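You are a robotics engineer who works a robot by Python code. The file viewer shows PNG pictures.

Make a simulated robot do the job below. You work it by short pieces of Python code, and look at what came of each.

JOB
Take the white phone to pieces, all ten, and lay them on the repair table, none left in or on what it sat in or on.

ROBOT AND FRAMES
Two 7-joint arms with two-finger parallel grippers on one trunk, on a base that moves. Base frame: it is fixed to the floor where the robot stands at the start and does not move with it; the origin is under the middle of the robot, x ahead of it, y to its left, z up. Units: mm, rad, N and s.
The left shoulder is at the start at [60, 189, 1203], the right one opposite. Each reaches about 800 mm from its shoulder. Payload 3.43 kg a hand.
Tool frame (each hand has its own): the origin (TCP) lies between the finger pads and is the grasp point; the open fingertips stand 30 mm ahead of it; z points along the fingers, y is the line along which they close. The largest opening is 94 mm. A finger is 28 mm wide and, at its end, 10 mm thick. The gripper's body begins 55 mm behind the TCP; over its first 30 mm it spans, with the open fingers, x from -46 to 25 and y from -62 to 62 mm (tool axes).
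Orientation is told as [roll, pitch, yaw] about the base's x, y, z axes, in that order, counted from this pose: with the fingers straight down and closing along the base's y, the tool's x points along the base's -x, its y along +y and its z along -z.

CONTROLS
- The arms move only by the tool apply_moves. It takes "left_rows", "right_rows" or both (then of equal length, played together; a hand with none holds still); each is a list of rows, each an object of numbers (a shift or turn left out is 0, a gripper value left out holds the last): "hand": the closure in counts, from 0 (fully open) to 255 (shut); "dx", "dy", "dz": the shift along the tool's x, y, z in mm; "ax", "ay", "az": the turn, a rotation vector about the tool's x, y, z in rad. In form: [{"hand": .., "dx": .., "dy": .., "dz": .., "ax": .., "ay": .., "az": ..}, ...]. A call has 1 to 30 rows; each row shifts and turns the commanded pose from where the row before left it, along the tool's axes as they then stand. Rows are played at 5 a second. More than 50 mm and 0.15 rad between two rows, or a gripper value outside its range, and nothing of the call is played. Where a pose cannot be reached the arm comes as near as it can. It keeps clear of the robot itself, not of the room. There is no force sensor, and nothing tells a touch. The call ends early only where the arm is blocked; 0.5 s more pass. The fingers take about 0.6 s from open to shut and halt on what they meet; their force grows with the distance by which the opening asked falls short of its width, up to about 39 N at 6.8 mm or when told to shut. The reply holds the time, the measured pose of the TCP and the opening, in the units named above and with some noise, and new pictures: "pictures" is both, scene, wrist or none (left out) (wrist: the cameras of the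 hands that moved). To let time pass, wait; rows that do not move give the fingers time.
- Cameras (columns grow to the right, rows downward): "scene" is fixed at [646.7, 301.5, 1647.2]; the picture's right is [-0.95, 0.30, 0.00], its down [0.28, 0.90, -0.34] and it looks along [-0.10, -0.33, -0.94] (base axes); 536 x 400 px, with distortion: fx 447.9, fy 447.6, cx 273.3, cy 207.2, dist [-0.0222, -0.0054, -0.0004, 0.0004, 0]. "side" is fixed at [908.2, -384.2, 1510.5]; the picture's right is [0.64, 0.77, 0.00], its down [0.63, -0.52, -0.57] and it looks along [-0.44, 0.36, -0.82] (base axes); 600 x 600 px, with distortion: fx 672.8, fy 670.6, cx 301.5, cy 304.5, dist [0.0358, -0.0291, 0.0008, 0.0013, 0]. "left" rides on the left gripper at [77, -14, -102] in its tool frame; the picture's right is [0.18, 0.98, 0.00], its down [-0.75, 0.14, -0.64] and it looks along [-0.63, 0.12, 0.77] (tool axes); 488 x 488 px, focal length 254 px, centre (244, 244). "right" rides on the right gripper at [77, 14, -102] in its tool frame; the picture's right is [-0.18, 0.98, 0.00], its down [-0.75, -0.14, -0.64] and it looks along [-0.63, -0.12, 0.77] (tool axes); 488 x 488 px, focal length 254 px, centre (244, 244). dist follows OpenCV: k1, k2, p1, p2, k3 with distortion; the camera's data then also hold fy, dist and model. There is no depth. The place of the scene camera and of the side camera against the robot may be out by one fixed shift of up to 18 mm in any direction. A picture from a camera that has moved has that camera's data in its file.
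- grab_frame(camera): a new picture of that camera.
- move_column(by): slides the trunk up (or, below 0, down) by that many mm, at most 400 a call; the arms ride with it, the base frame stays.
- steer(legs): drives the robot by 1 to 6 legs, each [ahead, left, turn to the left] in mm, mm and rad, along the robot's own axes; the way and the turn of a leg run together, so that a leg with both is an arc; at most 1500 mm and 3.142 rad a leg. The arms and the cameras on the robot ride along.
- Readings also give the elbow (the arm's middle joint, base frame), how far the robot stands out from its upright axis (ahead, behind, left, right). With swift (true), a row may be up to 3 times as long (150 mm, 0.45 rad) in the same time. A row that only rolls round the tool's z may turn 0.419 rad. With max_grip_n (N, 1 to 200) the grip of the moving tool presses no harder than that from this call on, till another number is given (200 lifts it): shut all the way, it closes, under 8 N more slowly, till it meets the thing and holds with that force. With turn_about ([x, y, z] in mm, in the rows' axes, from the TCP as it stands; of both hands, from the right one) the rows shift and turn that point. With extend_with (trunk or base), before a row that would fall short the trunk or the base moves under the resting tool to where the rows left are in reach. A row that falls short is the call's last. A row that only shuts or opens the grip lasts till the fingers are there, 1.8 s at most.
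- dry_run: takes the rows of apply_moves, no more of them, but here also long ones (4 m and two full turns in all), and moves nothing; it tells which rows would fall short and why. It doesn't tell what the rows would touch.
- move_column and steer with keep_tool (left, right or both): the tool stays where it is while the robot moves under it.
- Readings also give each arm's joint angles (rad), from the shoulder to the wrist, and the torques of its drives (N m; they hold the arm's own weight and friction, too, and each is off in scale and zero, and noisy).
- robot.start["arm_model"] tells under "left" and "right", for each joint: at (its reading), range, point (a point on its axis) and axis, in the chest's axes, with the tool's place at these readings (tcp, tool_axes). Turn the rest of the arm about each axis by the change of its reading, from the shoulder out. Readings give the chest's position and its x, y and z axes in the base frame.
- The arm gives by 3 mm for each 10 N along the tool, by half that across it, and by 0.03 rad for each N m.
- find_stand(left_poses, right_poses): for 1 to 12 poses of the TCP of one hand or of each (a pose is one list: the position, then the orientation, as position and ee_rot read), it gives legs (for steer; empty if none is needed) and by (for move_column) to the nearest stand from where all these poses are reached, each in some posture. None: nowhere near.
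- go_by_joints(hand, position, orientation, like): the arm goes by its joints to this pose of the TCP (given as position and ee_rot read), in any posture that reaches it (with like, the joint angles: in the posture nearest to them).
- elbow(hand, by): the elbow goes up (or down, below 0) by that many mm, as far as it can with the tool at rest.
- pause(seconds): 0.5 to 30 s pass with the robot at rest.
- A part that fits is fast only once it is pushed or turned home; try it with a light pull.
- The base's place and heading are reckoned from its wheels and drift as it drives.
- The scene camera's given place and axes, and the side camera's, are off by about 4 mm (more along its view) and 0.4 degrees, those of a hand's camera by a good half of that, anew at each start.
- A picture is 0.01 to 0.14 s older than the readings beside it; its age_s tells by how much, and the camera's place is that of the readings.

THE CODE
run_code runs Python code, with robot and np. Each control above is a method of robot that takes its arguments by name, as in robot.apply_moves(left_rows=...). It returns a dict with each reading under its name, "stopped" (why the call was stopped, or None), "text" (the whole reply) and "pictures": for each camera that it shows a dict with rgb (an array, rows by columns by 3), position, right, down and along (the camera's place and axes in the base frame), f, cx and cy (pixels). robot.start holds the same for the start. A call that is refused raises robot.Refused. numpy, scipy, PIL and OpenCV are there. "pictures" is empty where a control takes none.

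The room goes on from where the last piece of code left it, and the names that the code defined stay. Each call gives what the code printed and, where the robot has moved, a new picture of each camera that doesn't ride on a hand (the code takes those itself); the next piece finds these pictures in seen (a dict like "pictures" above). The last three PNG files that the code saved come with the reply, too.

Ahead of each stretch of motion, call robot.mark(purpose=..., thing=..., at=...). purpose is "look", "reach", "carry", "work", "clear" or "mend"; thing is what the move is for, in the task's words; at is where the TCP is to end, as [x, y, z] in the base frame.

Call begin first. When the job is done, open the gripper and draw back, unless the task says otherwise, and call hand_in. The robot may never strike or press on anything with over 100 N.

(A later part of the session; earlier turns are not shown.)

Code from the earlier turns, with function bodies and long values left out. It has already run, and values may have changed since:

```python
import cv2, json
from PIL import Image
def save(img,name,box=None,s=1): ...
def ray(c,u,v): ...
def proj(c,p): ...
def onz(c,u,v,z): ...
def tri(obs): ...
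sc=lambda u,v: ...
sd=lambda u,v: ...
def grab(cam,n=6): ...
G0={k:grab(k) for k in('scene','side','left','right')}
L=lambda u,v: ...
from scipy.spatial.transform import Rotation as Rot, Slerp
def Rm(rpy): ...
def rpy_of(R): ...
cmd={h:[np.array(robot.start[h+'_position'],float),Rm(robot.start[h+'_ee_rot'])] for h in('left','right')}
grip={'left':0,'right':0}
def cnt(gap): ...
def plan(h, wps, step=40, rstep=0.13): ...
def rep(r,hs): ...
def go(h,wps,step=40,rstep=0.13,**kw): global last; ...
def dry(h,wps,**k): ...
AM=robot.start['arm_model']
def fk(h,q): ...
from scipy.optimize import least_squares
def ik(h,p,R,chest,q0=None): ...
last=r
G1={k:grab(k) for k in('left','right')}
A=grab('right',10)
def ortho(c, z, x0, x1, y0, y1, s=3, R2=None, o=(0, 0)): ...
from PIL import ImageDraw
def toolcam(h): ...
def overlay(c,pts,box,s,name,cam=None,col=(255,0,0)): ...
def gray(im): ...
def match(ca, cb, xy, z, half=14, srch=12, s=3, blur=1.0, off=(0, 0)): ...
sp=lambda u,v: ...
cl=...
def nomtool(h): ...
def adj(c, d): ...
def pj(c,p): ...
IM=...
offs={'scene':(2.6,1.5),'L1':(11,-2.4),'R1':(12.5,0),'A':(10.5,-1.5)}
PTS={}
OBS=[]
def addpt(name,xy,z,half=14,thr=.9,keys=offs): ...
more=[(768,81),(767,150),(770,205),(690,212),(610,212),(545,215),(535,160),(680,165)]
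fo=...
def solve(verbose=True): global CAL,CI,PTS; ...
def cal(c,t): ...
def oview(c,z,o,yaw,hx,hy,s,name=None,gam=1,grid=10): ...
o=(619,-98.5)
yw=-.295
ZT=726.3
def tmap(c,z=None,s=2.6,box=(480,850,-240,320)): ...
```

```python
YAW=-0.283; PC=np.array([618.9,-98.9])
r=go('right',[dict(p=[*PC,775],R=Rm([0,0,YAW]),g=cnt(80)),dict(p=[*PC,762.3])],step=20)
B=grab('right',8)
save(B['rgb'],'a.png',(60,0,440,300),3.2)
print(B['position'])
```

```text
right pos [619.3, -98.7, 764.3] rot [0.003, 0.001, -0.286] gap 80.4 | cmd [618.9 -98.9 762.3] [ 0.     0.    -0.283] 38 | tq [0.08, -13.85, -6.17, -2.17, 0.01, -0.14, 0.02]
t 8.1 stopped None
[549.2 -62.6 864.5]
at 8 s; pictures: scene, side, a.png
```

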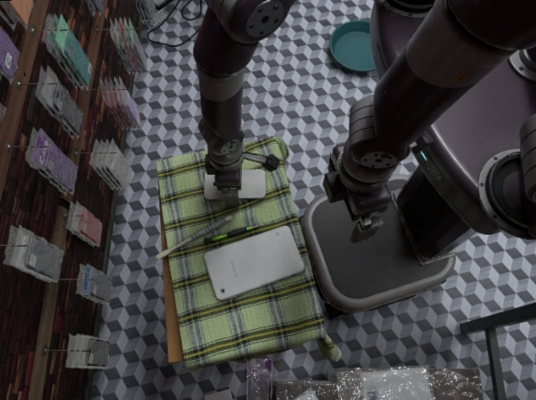

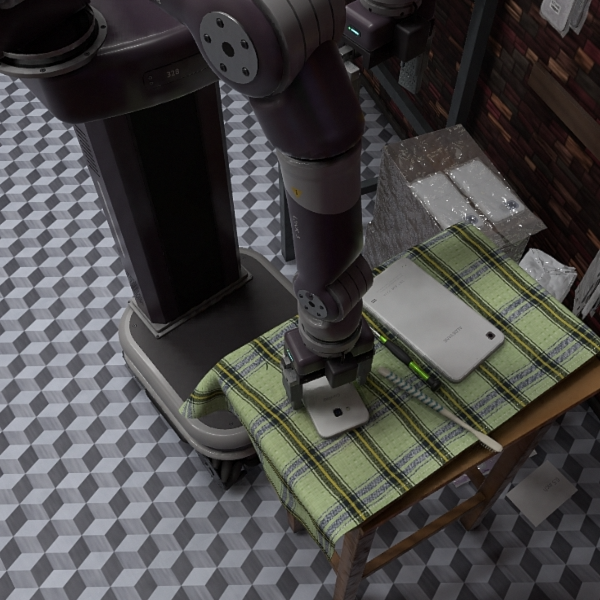

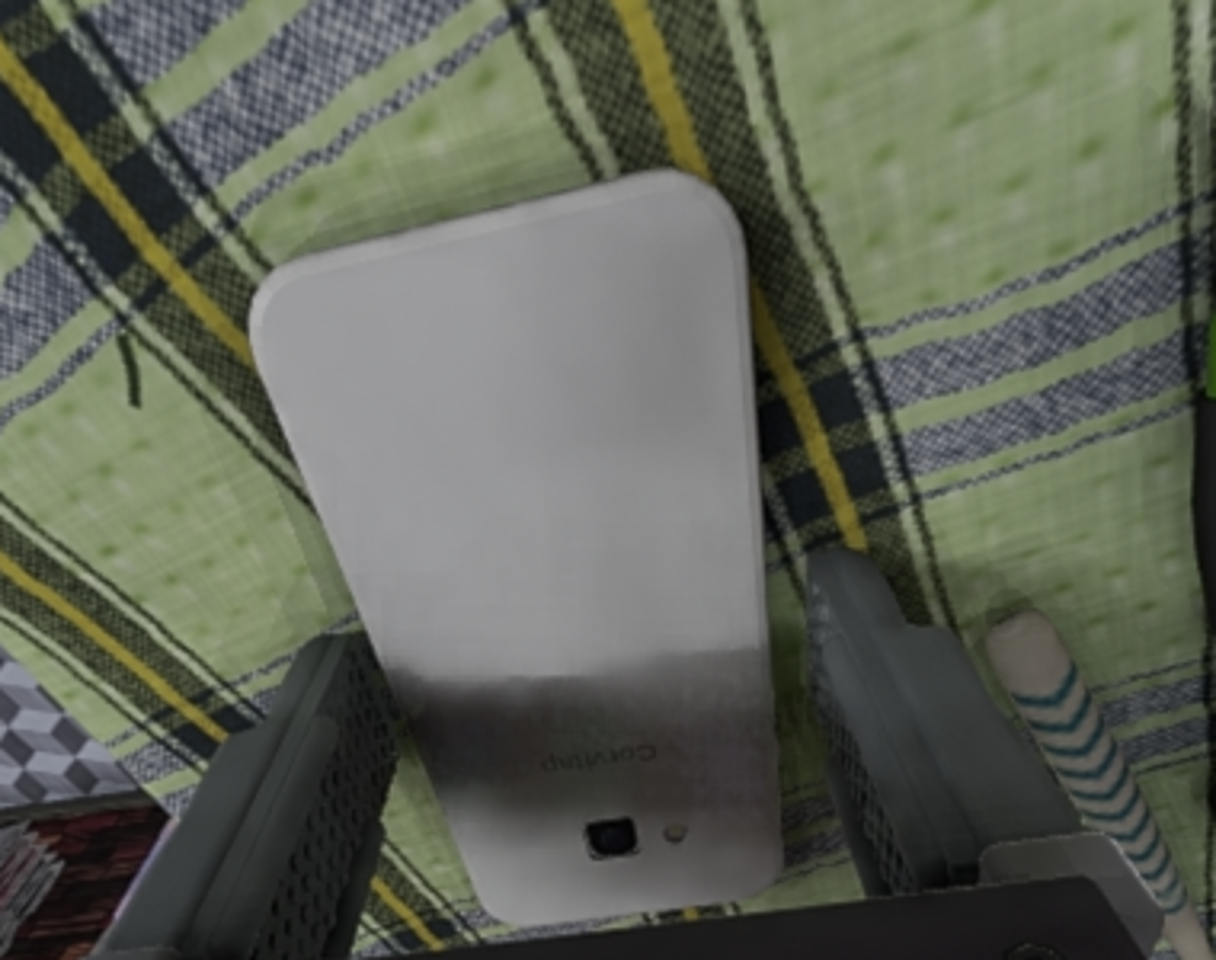

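```python
IM['B']=('right',B); CI['B']=cal(B,'right')
def okpx(k,uv,m=8):
    t=IM[k][0]; u,v=uv; H,W=IM[k][1]['rgb'].shape[:2]
    return m<u<W-m and m<v<H-m
def addref(name,ref,xy,z,keys,half=9,thr=.88,srch=4):
    ob=[]
    for k in keys:
        bl=.35 if k not in('side','scene','L1','R1') else .8
        m=match(CI[ref],CI[k],xy,z,half=half,srch=srch,blur=bl)
        if m and m[2]>thr and okpx(k,m[1]): ob.append((k,m[1]))
    if ob:
        PTS[name]=np.array([xy[0],xy[1],z]); ob.append((ref,proj(CI[ref],[xy[0],xy[1],z])[0]))
        for k,uv in ob: OBS.append((name,k,uv))
    return [k for k,_ in ob]
for i,xy in enumerate([(530,-135),(530,-105),(545,-135),(530,-165),(608,-28),(612,0),(606,-158),(530,-180),(603,-42),(535,-120),(600,-183)]):
    print(xy,addref('d%d'%i,'A',xy,ZT,['B','side','R1','L1']))
print(addref('lens2','A',(661.3,-111.3),735,['B','side','R1'],half=7,thr=.8))
print(addref('logo2','A',(640.2,-105.3),735.5,['B'],half=5,thr=.7))
solve()
def tcp_of(c,h):
    t=adj(nomtool(h),CAL[h]); Mt=np.stack([t['right'],t['down'],t['along']],1); Mc=np.stack([c['right'],c['down'],c['along']],1)
    R=Mc@Mt.T; return c['position']-R@t['position'],R
p,R=tcp_of(CI['B'],'right'); print(p,rpy_of(R))
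oview(CI['B'],735,PC,YAW,80,50,6,'a.png');
```

```text
(530, -135) ['B', 'side', 'R1', 'L1', 'A']
(530, -105) ['B', 'side', 'R1', 'L1', 'A']
(545, -135) ['B', 'side', 'R1', 'L1', 'A']
(530, -165) ['B', 'side', 'R1', 'L1', 'A']
(608, -28) ['B', 'R1', 'A']
(612, 0) ['B', 'side', 'R1', 'A']
(606, -158) ['side', 'R1', 'L1', 'A']
(530, -180) ['side', 'R1', 'L1', 'A']
(603, -42) ['B', 'side', 'A']
(535, -120) ['B', 'side', 'R1', 'L1', 'A']
(600, -183) ['B', 'side', 'R1', 'L1', 'A']
['B', 'side', 'R1', 'A']
[]
cost 18.154946782123808 162
{'scene': array([ 0.2136, -0.3847,  0.8194,  0.0016, -0.0027, -0.0015]), 'side': array([ 0.7607,  0.1676, -0.8975, -0.0027,  0.0015, -0.0042]), 'left': array([ 0.2962, -0.0153,  0.7363,  0.0009,  0.0002,  0.0024]), 'right': array([ 1.4811, -2.1123,  2.9845,  0.0011, -0.0018, -0.0002]), 'sh': array([4.0042, 0.7188, 0.3235]), 'w': np.float64(13.2682)}
{'L1': array([ 0.066 ,  0.3308, -0.5928, -0.0001,  0.0002,  0.0006]), 'R1': array([ 0.4689, -0.4191,  0.4892,  0.0009, -0.0001, -0.0005]), 'A': array([-0.7756,  0.0549,  0.0501, -0.0006, -0.0009, -0.0008]), 'B': array([ 0.2425,  0.1306,  0.1191, -0.    , -0.    ,  0.0008])}
c0 [775.1  80.9 726.8] [1.1 0.8 1.2]
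c2 [ 764.3 -112.3  726.2] [1.  0.7 1.2]
c5 [ 679.1 -175.1  726.2] [0.8 0.6 1. ]
c6 [612.3 -41.3 726.3] [0.7 0.5 1.1]
c7 [ 606.2 -172.2  726. ] [0.7 0.6 1. ]
c8 [531.5  10.9 727.1] [0.6 0.5 1. ]
c9 [530.3 -52.3 726.4] [0.6 0.5 1. ]
c10 [ 525.5 -120.8  726.1] [0.6 0.5 1. ]
c11 [ 527.1 -178.9  726.6] [0.6 0.6 1. ]
c12 [ 546.3 -134.9  726. ] [0.6 0.6 1. ]
c15 [697.5 211.3 727. ] [1.  0.9 1.3]
c16 [617.9 210.9 726.8] [0.9 0.9 1.3]
c18 [543.7 158.4 727.2] [0.7 0.8 1.3]
c19 [687.7 164.5 726.8] [1.  0.8 1.3]
lens [ 661.1 -111.5  735.1] [0.8 0.6 1. ]
logo [ 640.  -105.5  736. ] [0.7 0.6 1.1]
tabcam [705.8 122.3 737. ] [0.9 0.7 1.2]
tabspk [564.3  40.5 736.4] [0.6 0.6 1. ]
d0 [ 529.8 -135.2  726. ] [0.6 0.6 1. ]
d1 [ 529.8 -105.2  726. ] [0.5 0.5 1. ]
d2 [ 544.8 -135.3  726. ] [0.6 0.6 1. ]
d3 [ 529.8 -165.   726.5] [0.6 0.6 1. ]
d4 [607.9 -28.1 726. ] [0.9 0.6 1.9]
d5 [611.7  -0.3 726.4] [0.7 0.6 1.1]
d6 [ 606.  -158.3  726. ] [0.7 0.6 1. ]
d7 [ 529.8 -179.9  726.7] [0.6 0.6 1. ]
d8 [602.8 -42.2 726.3] [0.6 0.5 1.1]
d9 [ 534.8 -120.3  726. ] [0.6 0.5 1. ]
d10 [ 599.6 -183.1  726.5] [0.7 0.6 1. ]
lens2 [ 661.2 -111.5  735.1] [0.8 0.5 1. ]
[619.34261432 -97.55836787 762.43848806] [ 0.00219713  0.00028874 -0.28831598]
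at 8 s; pictures: a.png
```

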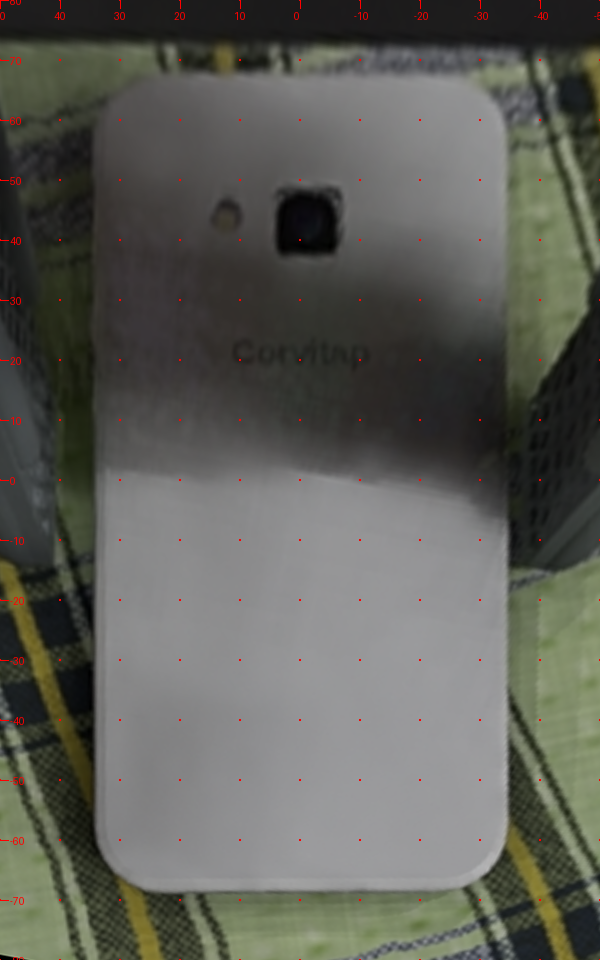

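```python
def ax(yaw): return np.array([np.cos(yaw),np.sin(yaw),0]),np.array([-np.sin(yaw),np.cos(yaw),0])
EX,EY=ax(YAW); EZ=np.array([0,0,1.])
p0=cmd['right'][0]-1.6*EY
r=go('right',[dict(p=p0,g=cnt(73)),dict(g=255)],max_grip_n=10)
robot.mark(purpose='carry',thing='back cover',at=[733,-112,760])
r=go('right',[dict(p=p0+6*EZ,n=2),dict(p=p0+22*EZ,n=2)])
C=grab('right',6); s_=grab('side',4)
save(C['rgb'],'a.png',(60,0,440,300),3.2)
save(s_['rgb'],'b.png',(260,320,400,460),7)
```

```text
right pos [618.9, -100.4, 764.5] rot [0.001, 0.003, -0.286] gap 69.1 | cmd [ 618.5 -100.4  762.3] [ 0.     0.    -0.283] 255 | tq [0.63, -14.81, -6.06, -1.68, 0.02, -0.01, -0.06]
t 10.3 stopped None
right pos [617.5, -100.1, 784.9] rot [0.001, 0.003, -0.286] gap 69.1 | cmd [ 618.5 -100.4  784.3] [ 0.     0.    -0.283] 255 | tq [0.53, -14.72, -6.84, -2.13, -0.08, 0.04, -0.01]
t 11.5 stopped None
at 11 s; pictures: scene, side, a.png, b.png
```

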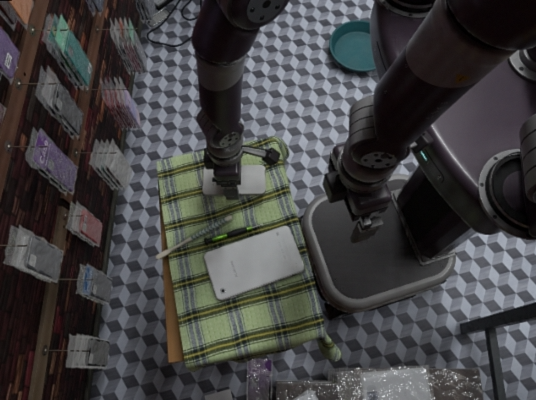

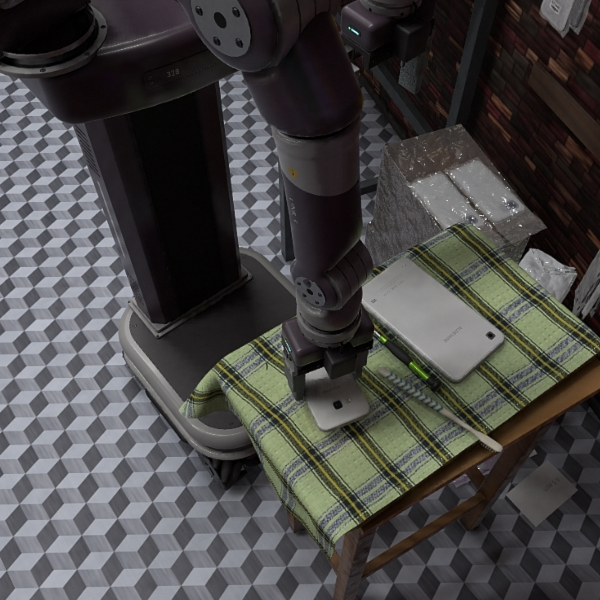

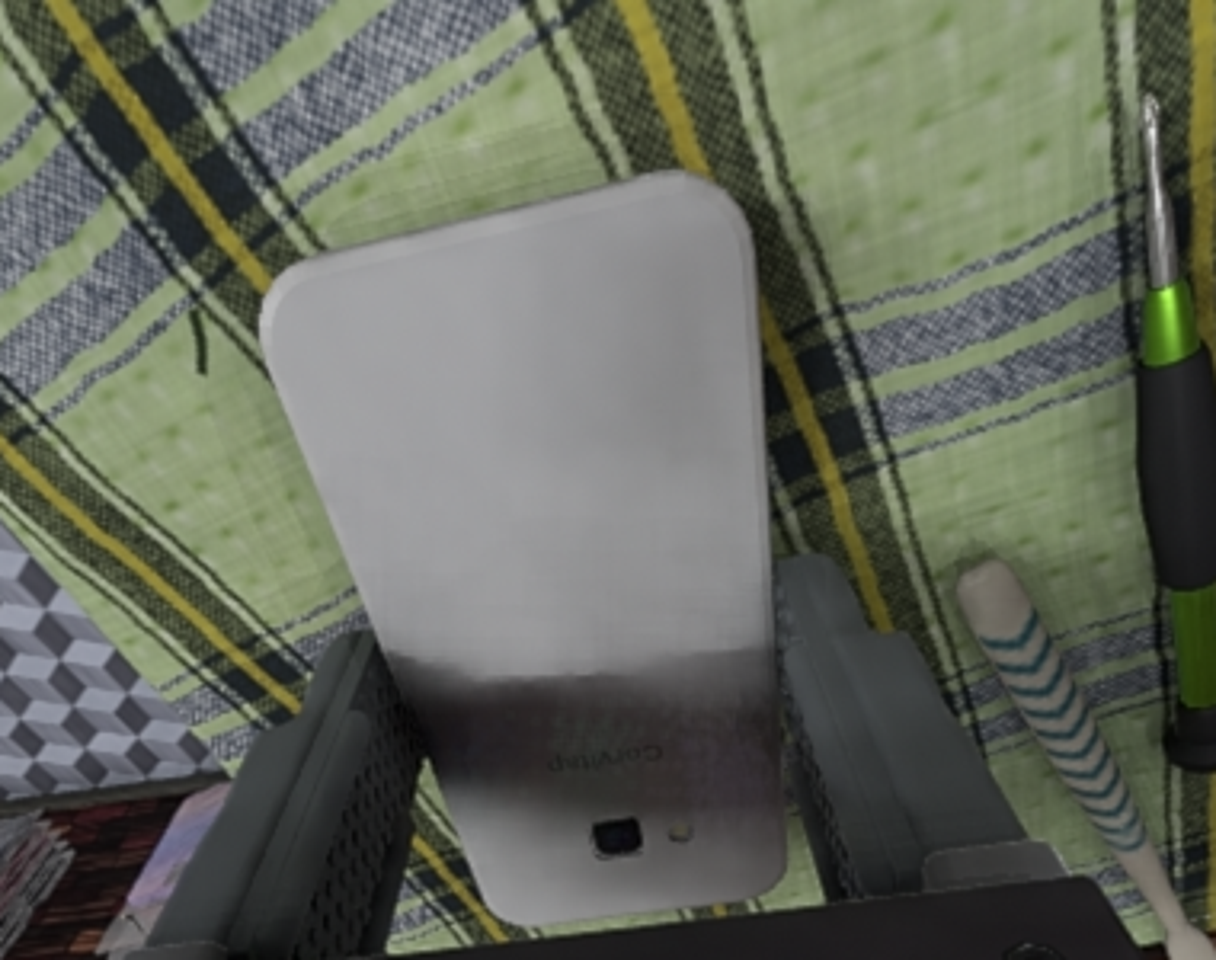

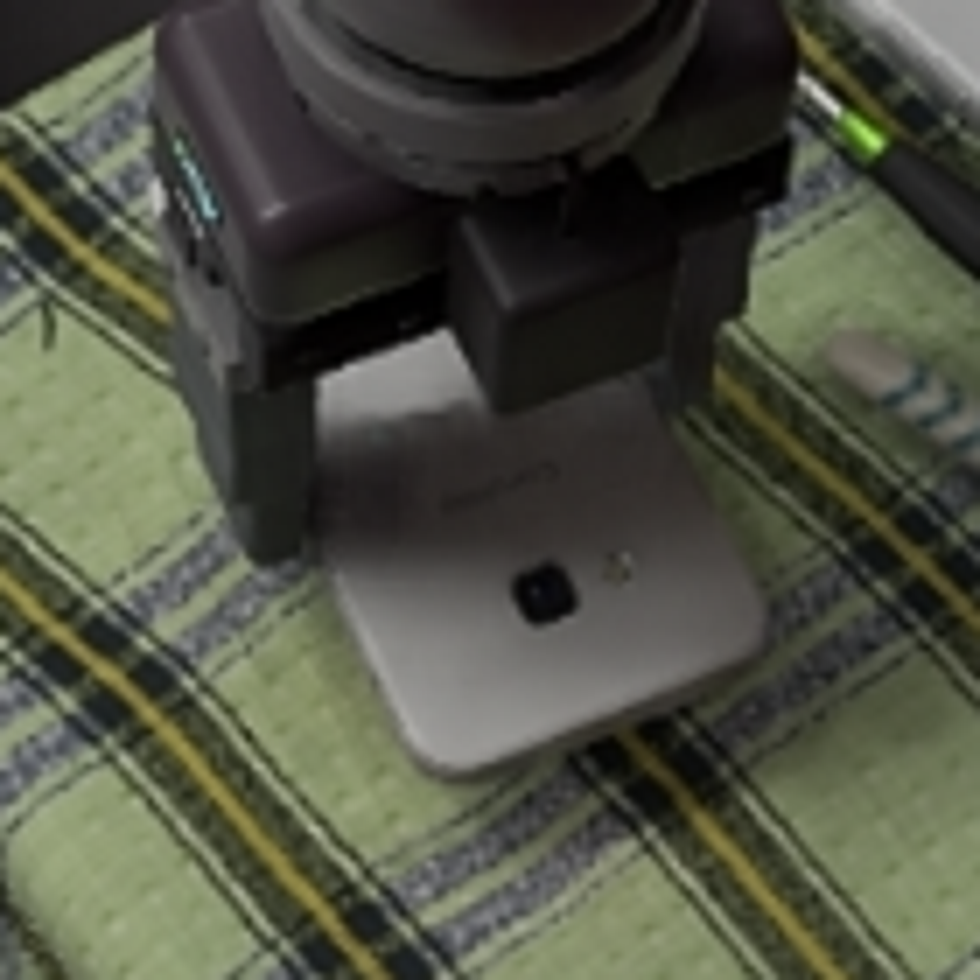

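```python
print(last['text'])
chest=np.array(last['chest position'])
def jpts(h,q,chest):
    m=AM[h]; T=np.eye(4); out=[]
    for i in range(7):
        a=np.array(m['axis'][i]);a=a/np.linalg.norm(a); p=np.array(m['point'][i])
        out.append(T[:3,:3]@p+T[:3,3]+chest)
        Ri=Rot.from_rotvec(a*(q[i]-m['at'][i])).as_matrix(); Ti=np.eye(4);Ti[:3,:3]=Ri;Ti[:3,3]=p-Ri@p; T=T@Ti
    return np.array(out)
ql=np.array(last['left_joint angles']); qr=np.array(last['right_joint angles'])
print(jpts('right',qr,chest).round())
for yaw in(-.283,-.6,-.9,-1.2):
    ex,ey=ax(yaw)
    for back in (50,130):
        p=np.array([620,-99,850])-back*ex
        q,e=ik('left',p,Rm([0,-np.pi/2,yaw]),chest,ql); print(yaw,back,'down',q.round(2),round(e,1),jpts('left',q,chest)[[3,5]].round().tolist())
        for sg in(1,-1):
            q0=q.copy(); q0[6]+=sg*np.pi
            q2,e=ik('left',p-[0,0,45],Rm([0,-np.pi/2,yaw])@Rot.from_rotvec([0,0,np.pi]).as_matrix(),chest,q0); print('      up',q2.round(2),round(e,1))
```

```text
clock: 11.5
left_position: [464.9, 102.8, 1016.0]
left_ee_rot: [-0.001, 0.003, 0.003]
left_finger_gap: 94.0
left_joint angles: [-0.396, 0.098, 0.457, 2.36, 0.0, 0.227, 0.396]
left_joint torques: [0.07, -7.16, -6.49, -1.56, -0.09, -0.07, -0.01]
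left_elbow: [372.8, 138.8, 1478.5]
right_position: [617.5, -100.1, 784.9]
right_ee_rot: [0.001, 0.003, -0.286]
right_finger_gap: 69.1
right_joint angles: [-0.239, 1.045, 0.489, 1.471, 0.024, 0.138, 0.503]
right_joint torques: [0.53, -14.72, -6.84, -2.13, -0.08, 0.04, -0.01]
right_elbow: [549.5, -119.1, 1252.4]
right joints allow a turn about the tool's z of: [2.443, -3.491]
trunk travel left (down, up): [-775.0, 215.0]
robot x, y, heading: [197.6, 1.7, 0.005]
stands out: [468.0, 230.0, 275.0, 268.0]
chest position: [198.8, 0.8, 1202.3]
chest axes: [[1.0, 0.0031, -0.0015], [-0.0031, 1.0, 0.0], [0.0015, 0.0, 1.0]]
[[ 257. -188. 1103.]
 [ 257. -188. 1203.]
 [ 390. -155. 1283.]
 [ 546. -117. 1254.]
 [ 591. -106. 1173.]
 [ 615. -101.  991.]
 [ 615. -100.  921.]]
-0.283 50 down [-1.08  1.43  0.62  1.34  0.81 -1.75  0.18] 0.0 [[391.0, -58.0, 1121.0], [375.0, -28.0, 850.0]]
      up [-1.08  1.42  1.48  0.04  0.8  -1.43  3.  ] 0.0
      up [-1.08  1.62  0.56  1.18  0.8  -1.72 -2.99] 0.0
-0.283 130 down [-1.36  1.44  0.68  1.43  1.12 -1.76  0.36] 0.0 [[313.0, -79.0, 1112.0], [298.0, -5.0, 850.0]]
      up [-1.38  1.37  1.63  0.03  1.12 -1.52  3.  ] 10.5
      up [-1.36  1.62  0.62  1.26  1.11 -1.74 -2.82] 0.0
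-0.6 50 down [-0.76  1.37  0.8   1.31  0.17 -1.9   0.06] 0.0 [[450.0, 6.0, 1117.0], [410.0, 45.0, 850.0]]
      up [-0.62  2.02 -0.21  1.78 -0.08 -2.01  3.  ] 30.1
      up [-0.8   2.01 -0.21  1.77  0.25 -1.98 -3.  ] 9.6
-0.6 130 down [-0.86  1.23  1.25  1.11  0.29 -2.01  0.12] 0.0 [[400.0, 24.0, 1108.0], [343.0, 90.0, 850.0]]
      up [-0.59  1.48  1.1   1.01 -0.13 -2.01  3.  ] 30.3
      up [-0.87  1.5   1.03  1.06  0.31 -2.01 -3.  ] 1.6
-0.9 50 down [-0.41  1.37  0.79  1.28 -0.51 -1.83 -0.14] 0.0 [[503.0, 82.0, 1119.0], [461.0, 101.0, 850.0]]
      up [-0.41  1.63  0.56  1.25 -0.51 -1.83  3.  ] 0.0
      up [-0.39  1.4   1.56  0.03 -0.54 -1.43 -3.  ] 13.1
-0.9 130 down [-0.17  1.35  0.96  1.31 -0.79 -1.92 -0.33] 0.0 [[503.0, 148.0, 1106.0], [412.0, 163.0, 850.0]]
      up [-0.17  1.54  0.88  1.15 -0.78 -1.88  2.85] 0.0
      up [-0.13  1.42  1.66  0.03 -0.81 -1.57 -3.  ] 28.4
-1.2 50 down [-0.19  1.44  0.58  1.28 -1.02 -1.66 -0.14] 0.0 [[537.0, 137.0, 1123.0], [528.0, 139.0, 850.0]]
      up [-0.19  1.74  0.27  1.3  -1.02 -1.66  3.  ] 0.0
      up [-0.19  1.44  1.24  0.3  -1.02 -1.48 -3.  ] 0.0
-1.2 130 down [ 0.1   1.44  0.62  1.36 -1.31 -1.64 -0.26] 0.0 [[537.0, 217.0, 1120.0], [499.0, 213.0, 850.0]]
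      up [ 0.1   1.62  0.56  1.19 -1.3  -1.63  2.92] 0.0
      up [ 0.1   1.4   1.44  0.15 -1.3  -1.53 -3.  ] 0.0
at 11 s; pictures: none, as the robot has not moved
```

```python
def go2(wl,wr,dryrun=False,**kw):
    global last
    rl,pl,Rl,gl=plan('left',wl); rr,pr,Rr_,gr=plan('right',wr)
    n=max(len(rl),len(rr)); rl+=[dict(dx=0.)]*(n-len(rl)); rr+=[dict(dx=0.)]*(n-len(rr))
    if dryrun: print(n,robot.dry_run(left_rows=rl,right_rows=rr)['text']); return
    r=robot.apply_moves(left_rows=rl,right_rows=rr,**kw); last=r
    if r['stopped']:
        for h in cmd: cmd[h]=[np.array(r[h+'_position'],float),Rm(r[h+'_ee_rot'])]
        print(r['text'])
    else: cmd['left']=[pl,Rl]; cmd['right']=[pr,Rr_]
    grip['left']=gl;grip['right']=gr; rep(r,['left','right']); return r
Y2=-1.1; ex2,ey2=ax(Y2)
PH=np.array([620,-99,0.])
RL=Rm([0,-np.pi/2,Y2])
wr=[dict(p=PH+[0,0,896.3],R=Rm([0,0,Y2]),n=10)]
wl=[dict(p=PH-125*ex2+[0,0,850],R=RL,g=cnt(84))]
go2(wl,wr,dryrun=True)
```

```text
15 left hand would fall short: row 2, 3, 4, 5, 6, 7, 8, 9, 10, 11, 12, 13, 14, 15 (row 2: the arm would meet the robot's body; short by 11.0 mm and 0.087 rad; another posture of the arm reaches the last pose; with extend_with the robot looks for a place from which the rows are in reach)
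at 11 s; pictures: scene, side
```

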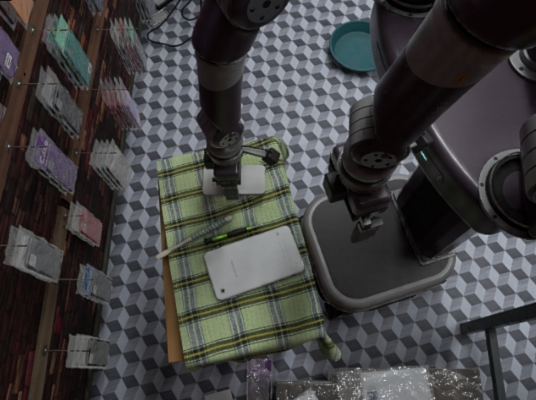

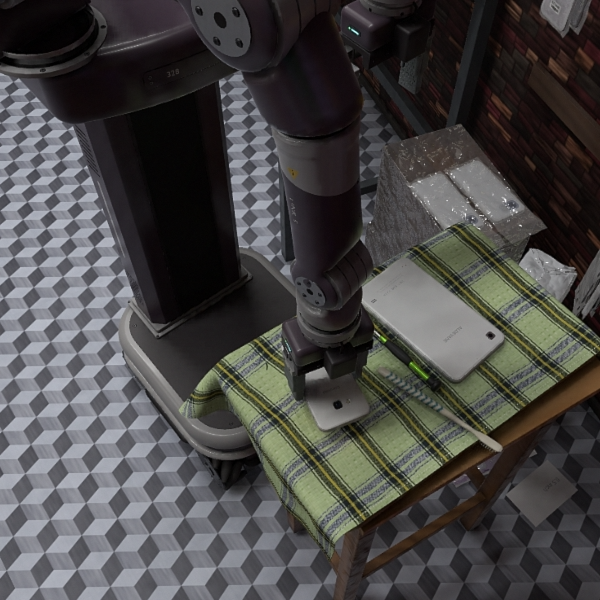

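```python
wl=[dict(p=[545,95,935],R=Rm([0,-0.25,-0.5])),dict(p=PH-125*ex2+[0,0,850],R=RL,g=cnt(84))]
go2(wl,wr,dryrun=True)
```

```text
17 every row is in reach
at 11 s; pictures: scene, side
```

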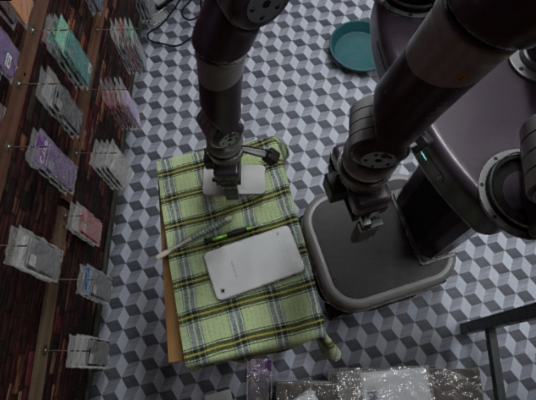

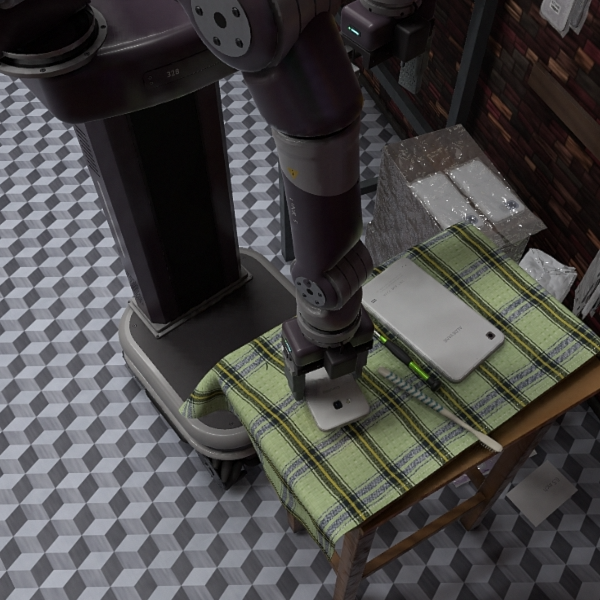

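```python
robot.mark(purpose='reach',thing='white phone body',at=list(PH-50*ex2+[0,0,850]))
r=go2(wl,wr)
L2=grab('left',10); R2=grab('right',6)
save(L2['rgb'],'a.png',None,2.2); save(R2['rgb'],'b.png',None,2.2)
```

```text
code18:12: UserWarning: Gimbal lock detected. Setting third angle to zero since it is not possible to uniquely determine all angles.
  grip['left']=gl;grip['right']=gr; rep(r,['left','right']); return r
left pos [563.8, 12.1, 849.3] rot [-2.196, -1.568, 1.097] gap 83.9 | cmd [563.3  12.4 850. ] [-1.1   -1.571  0.   ] 27 | tq [0.1, -12.18, -3.86, 0.71, -0.38, -0.9, -0.03]
right pos [619.3, -97.2, 896.3] rot [0.001, 0.002, -1.101] gap 69.1 | cmd [620.  -99.  896.3] [ 0.   0.  -1.1] 255 | tq [0.5, -13.76, -7.39, -2.87, -0.05, -0.08, -0.03]
t 16.1 stopped None
at 16 s; pictures: scene, side, a.png, b.png
```

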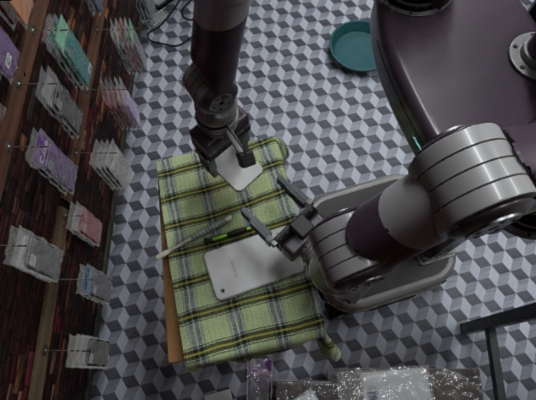

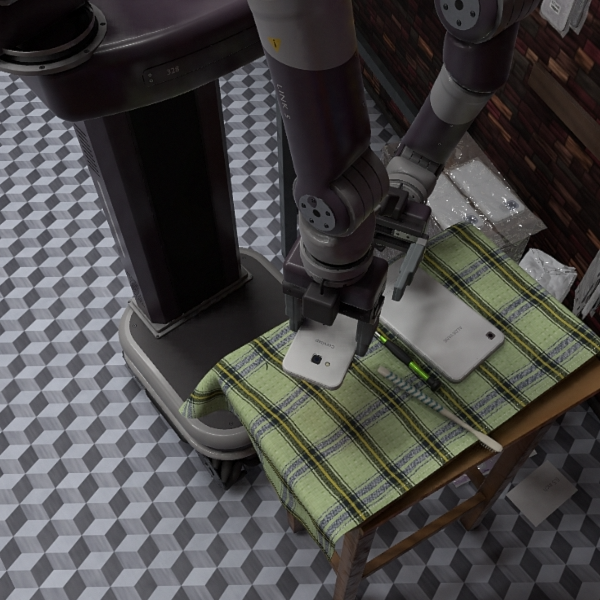

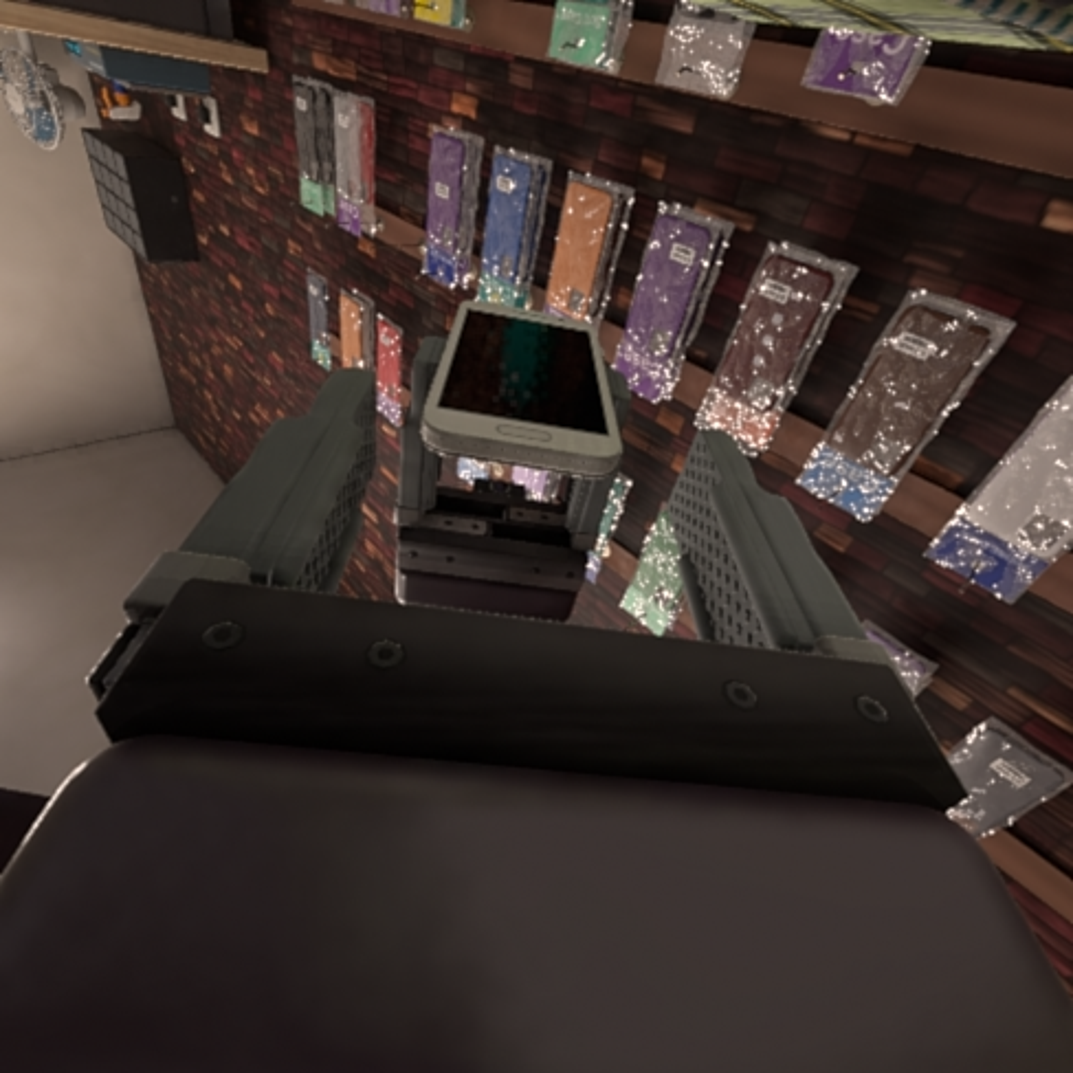

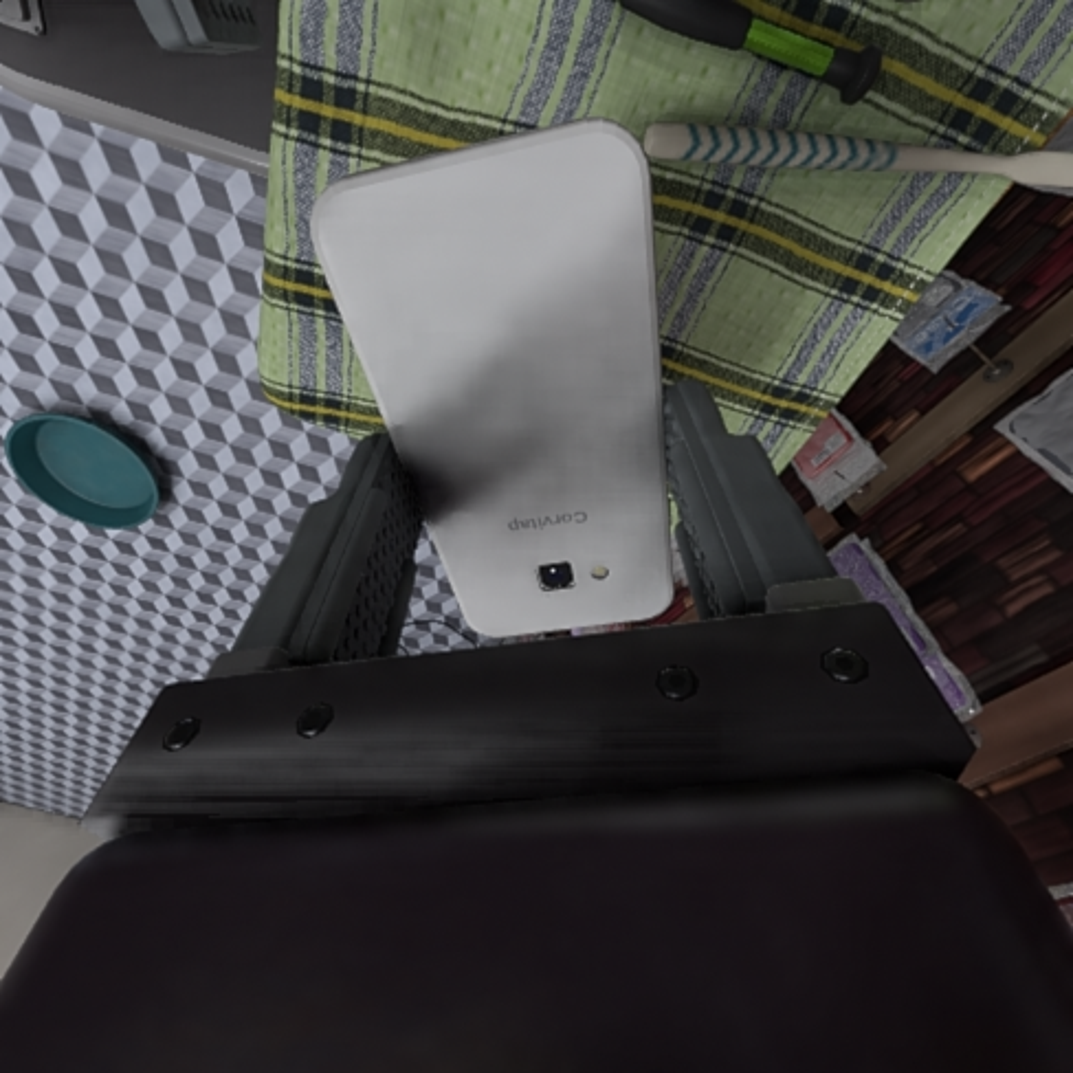

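```python
import warnings; warnings.filterwarnings('ignore')
def pview(c,o,eu,ev,hu,hv,s,gam=1,gain=1,grid=5):
    # plane through o; picture right = eu, up = ev
    us=-hu+(np.arange(int(2*hu*s))+.5)/s; vs=hv-(np.arange(int(2*hv*s))+.5)/s
    V,U=np.meshgrid(vs,us,indexing='ij'); Pw=np.array(o)+U[...,None]*eu+V[...,None]*ev
    uv=pj(c,Pw.reshape(-1,3)).reshape(*U.shape,2).astype(np.float32)
    im=cv2.remap(c['rgb'],uv[...,0],uv[...,1],cv2.INTER_CUBIC)
    im=Image.fromarray(np.clip(255*gain*(im/255)**gam,0,255).astype(np.uint8)); d=ImageDraw.Draw(im)
    if grid:
        for v in range(-int(hv//grid)*grid,int(hv)+1,grid):
            y=(hv-v)*s; d.text((2,y-5),str(v),fill=(255,0,0))
            for u in range(-int(hu//grid)*grid,int(hu)+1,grid):
                x=(u+hu)*s; d.point([(x,y),(x-1,y),(x,y-1),(x-1,y-1)],fill=(255,0,0))
        for u in range(-int(hu//grid)*grid,int(hu)+1,grid): d.text(((u+hu)*s-5,2),str(u),fill=(255,0,0))
    return np.array(im)
cL2=cal(L2,'left')
print(tcp_of(cL2,'left'),tcp_of(cal(R2,'right'),'right'))
save(pview(cL2,PH-68*ex2+[0,0,860],-ey2,EZ,48,20,15,.7,1.3),'a.png')
g=np.clip(255*1.3*(L2['rgb']/255)**.7,0,255).astype(np.uint8)
save(g[::-1,::-1],'b.png',(488-300,488-240,488-175,488-125),10)
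```

```text
(array([562.7725539 ,  12.59933439, 850.15402699]), array([[-0.00071977,  0.89134956,  0.45331606],
       [-0.00350927,  0.45331113, -0.89134545],
       [-0.99999358, -0.00223237,  0.00280171]])) (array([620.15212787, -96.80463127, 896.90153105]), array([[-0.45384243,  0.8910812 , -0.00116277],
       [ 0.89108193,  0.45384232, -0.00036794],
       [ 0.00019985, -0.00120311, -0.99999926]]))
at 16 s; pictures: a.png, b.png
```

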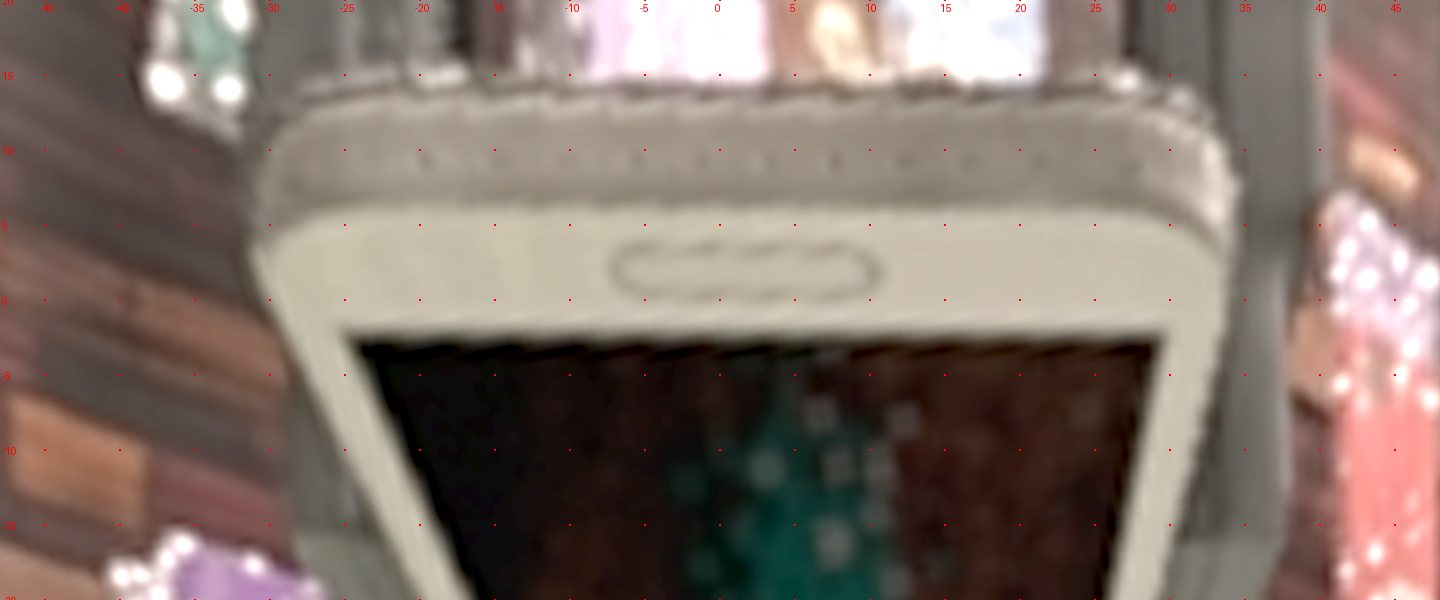

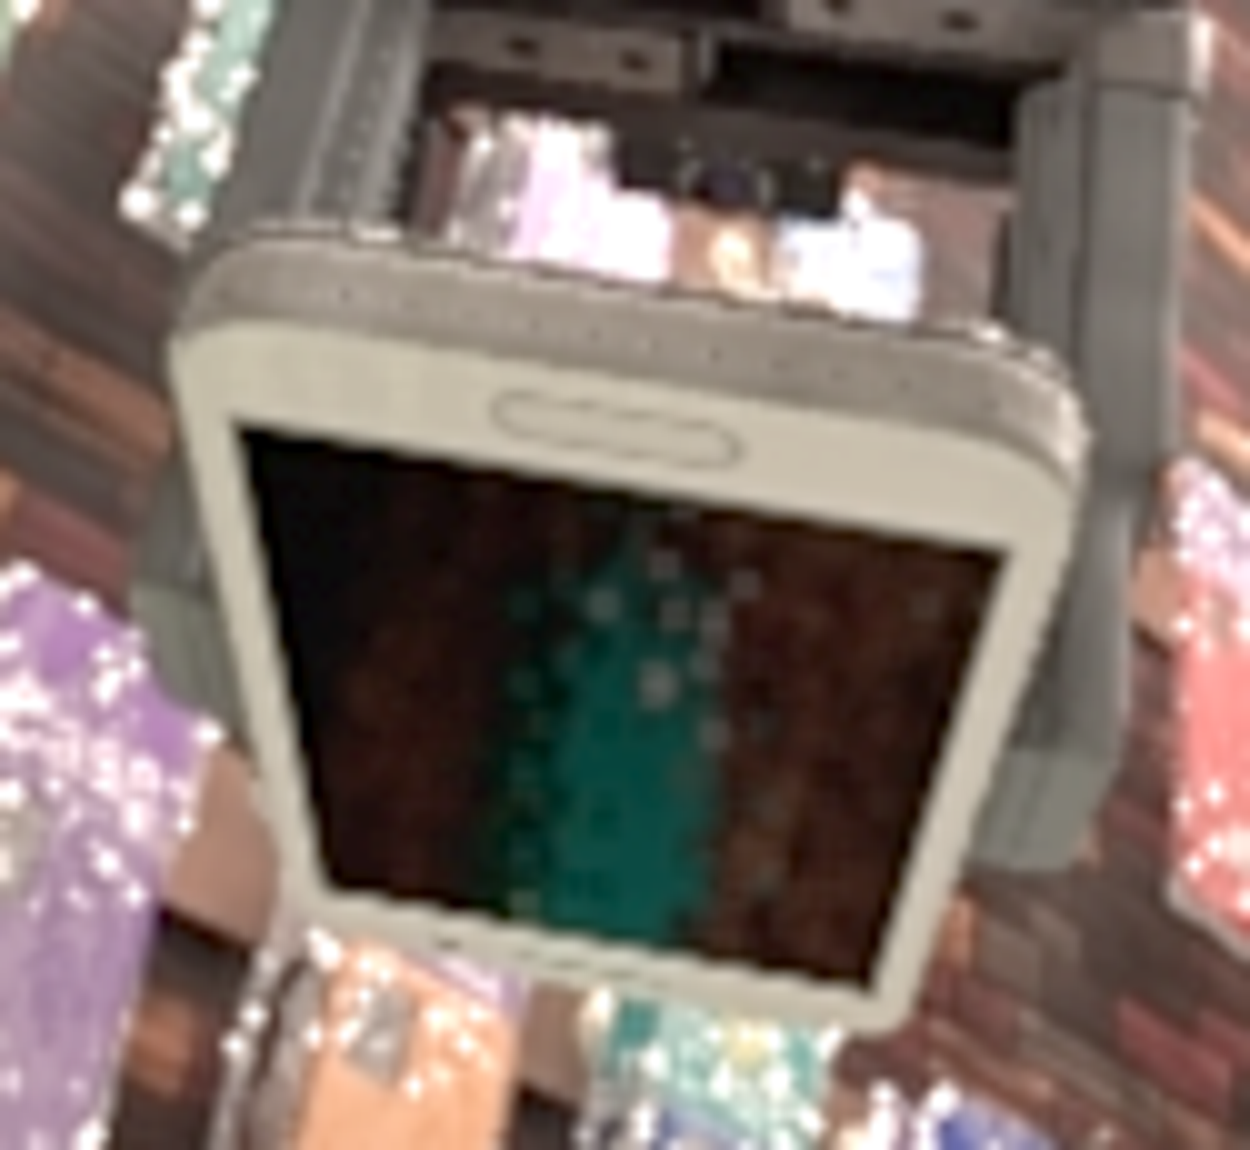

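```python
pR,RR=tcp_of(cal(R2,'right'),'right')
tips=[pR+RR@np.array([x,y,30]) for x in(-13.3,13.3) for y in(-44.5,-34.5,34.5,44.5)]
def draw(c,polys,box,s,name=None,gam=1,gain=1,flip=False,cols=None):
    g=np.clip(255*gain*(c['rgb']/255)**gam,0,255).astype(np.uint8)
    im=Image.fromarray(g).crop(box); im=im.resize((int(im.width*s),int(im.height*s)),Image.BICUBIC); d=ImageDraw.Draw(im)
    for i,P_ in enumerate(polys):
        col=(cols or [(255,0,0),(0,255,255),(255,255,0),(0,0,255),(255,0,255)])[i%5]
        for u,v in pj(c,np.array(P_)):
            x,y=(u+.5-box[0])*s-.5,(v+.5-box[1])*s-.5; d.ellipse([x-2,y-2,x+2,y+2],fill=col)
    if flip: im=im.rotate(180)
    if name: im.save(name)
    return im
def rrect(hx,hy,r,n=6):
    P_=[]
    for k,(sx,sy) in enumerate([(1,1),(-1,1),(-1,-1),(1,-1)]):
        for a in np.linspace(0,np.pi/2,n)+k*np.pi/2: P_.append([sx*(hx-r)+r*np.cos(a),sy*(hy-r)+r*np.sin(a)])
    P_=np.array(P_); out=[]
    for i in range(len(P_)):
        a,b=P_[i],P_[(i+1)%len(P_)]; m=max(1,int(np.linalg.norm(b-a)/6)); out+=[a+(b-a)*j/m for j in range(m)]
    return np.array(out)
rr=rrect(67.7,34.3,11)
ph=lambda z:[pR+RR@np.array([x+.5,y,z]) for x,y in rr]
draw(cL2,[tips,ph(36.3),ph(27.1)],(175,125,300,240),10,'a.png',.7,1.3,True)
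draw(cal(R2,'right'),[tips,ph(36.3),ph(27.1)],(120,40,330,300),4.5,'b.png');
```

```text
at 16 s; pictures: a.png, b.png
```

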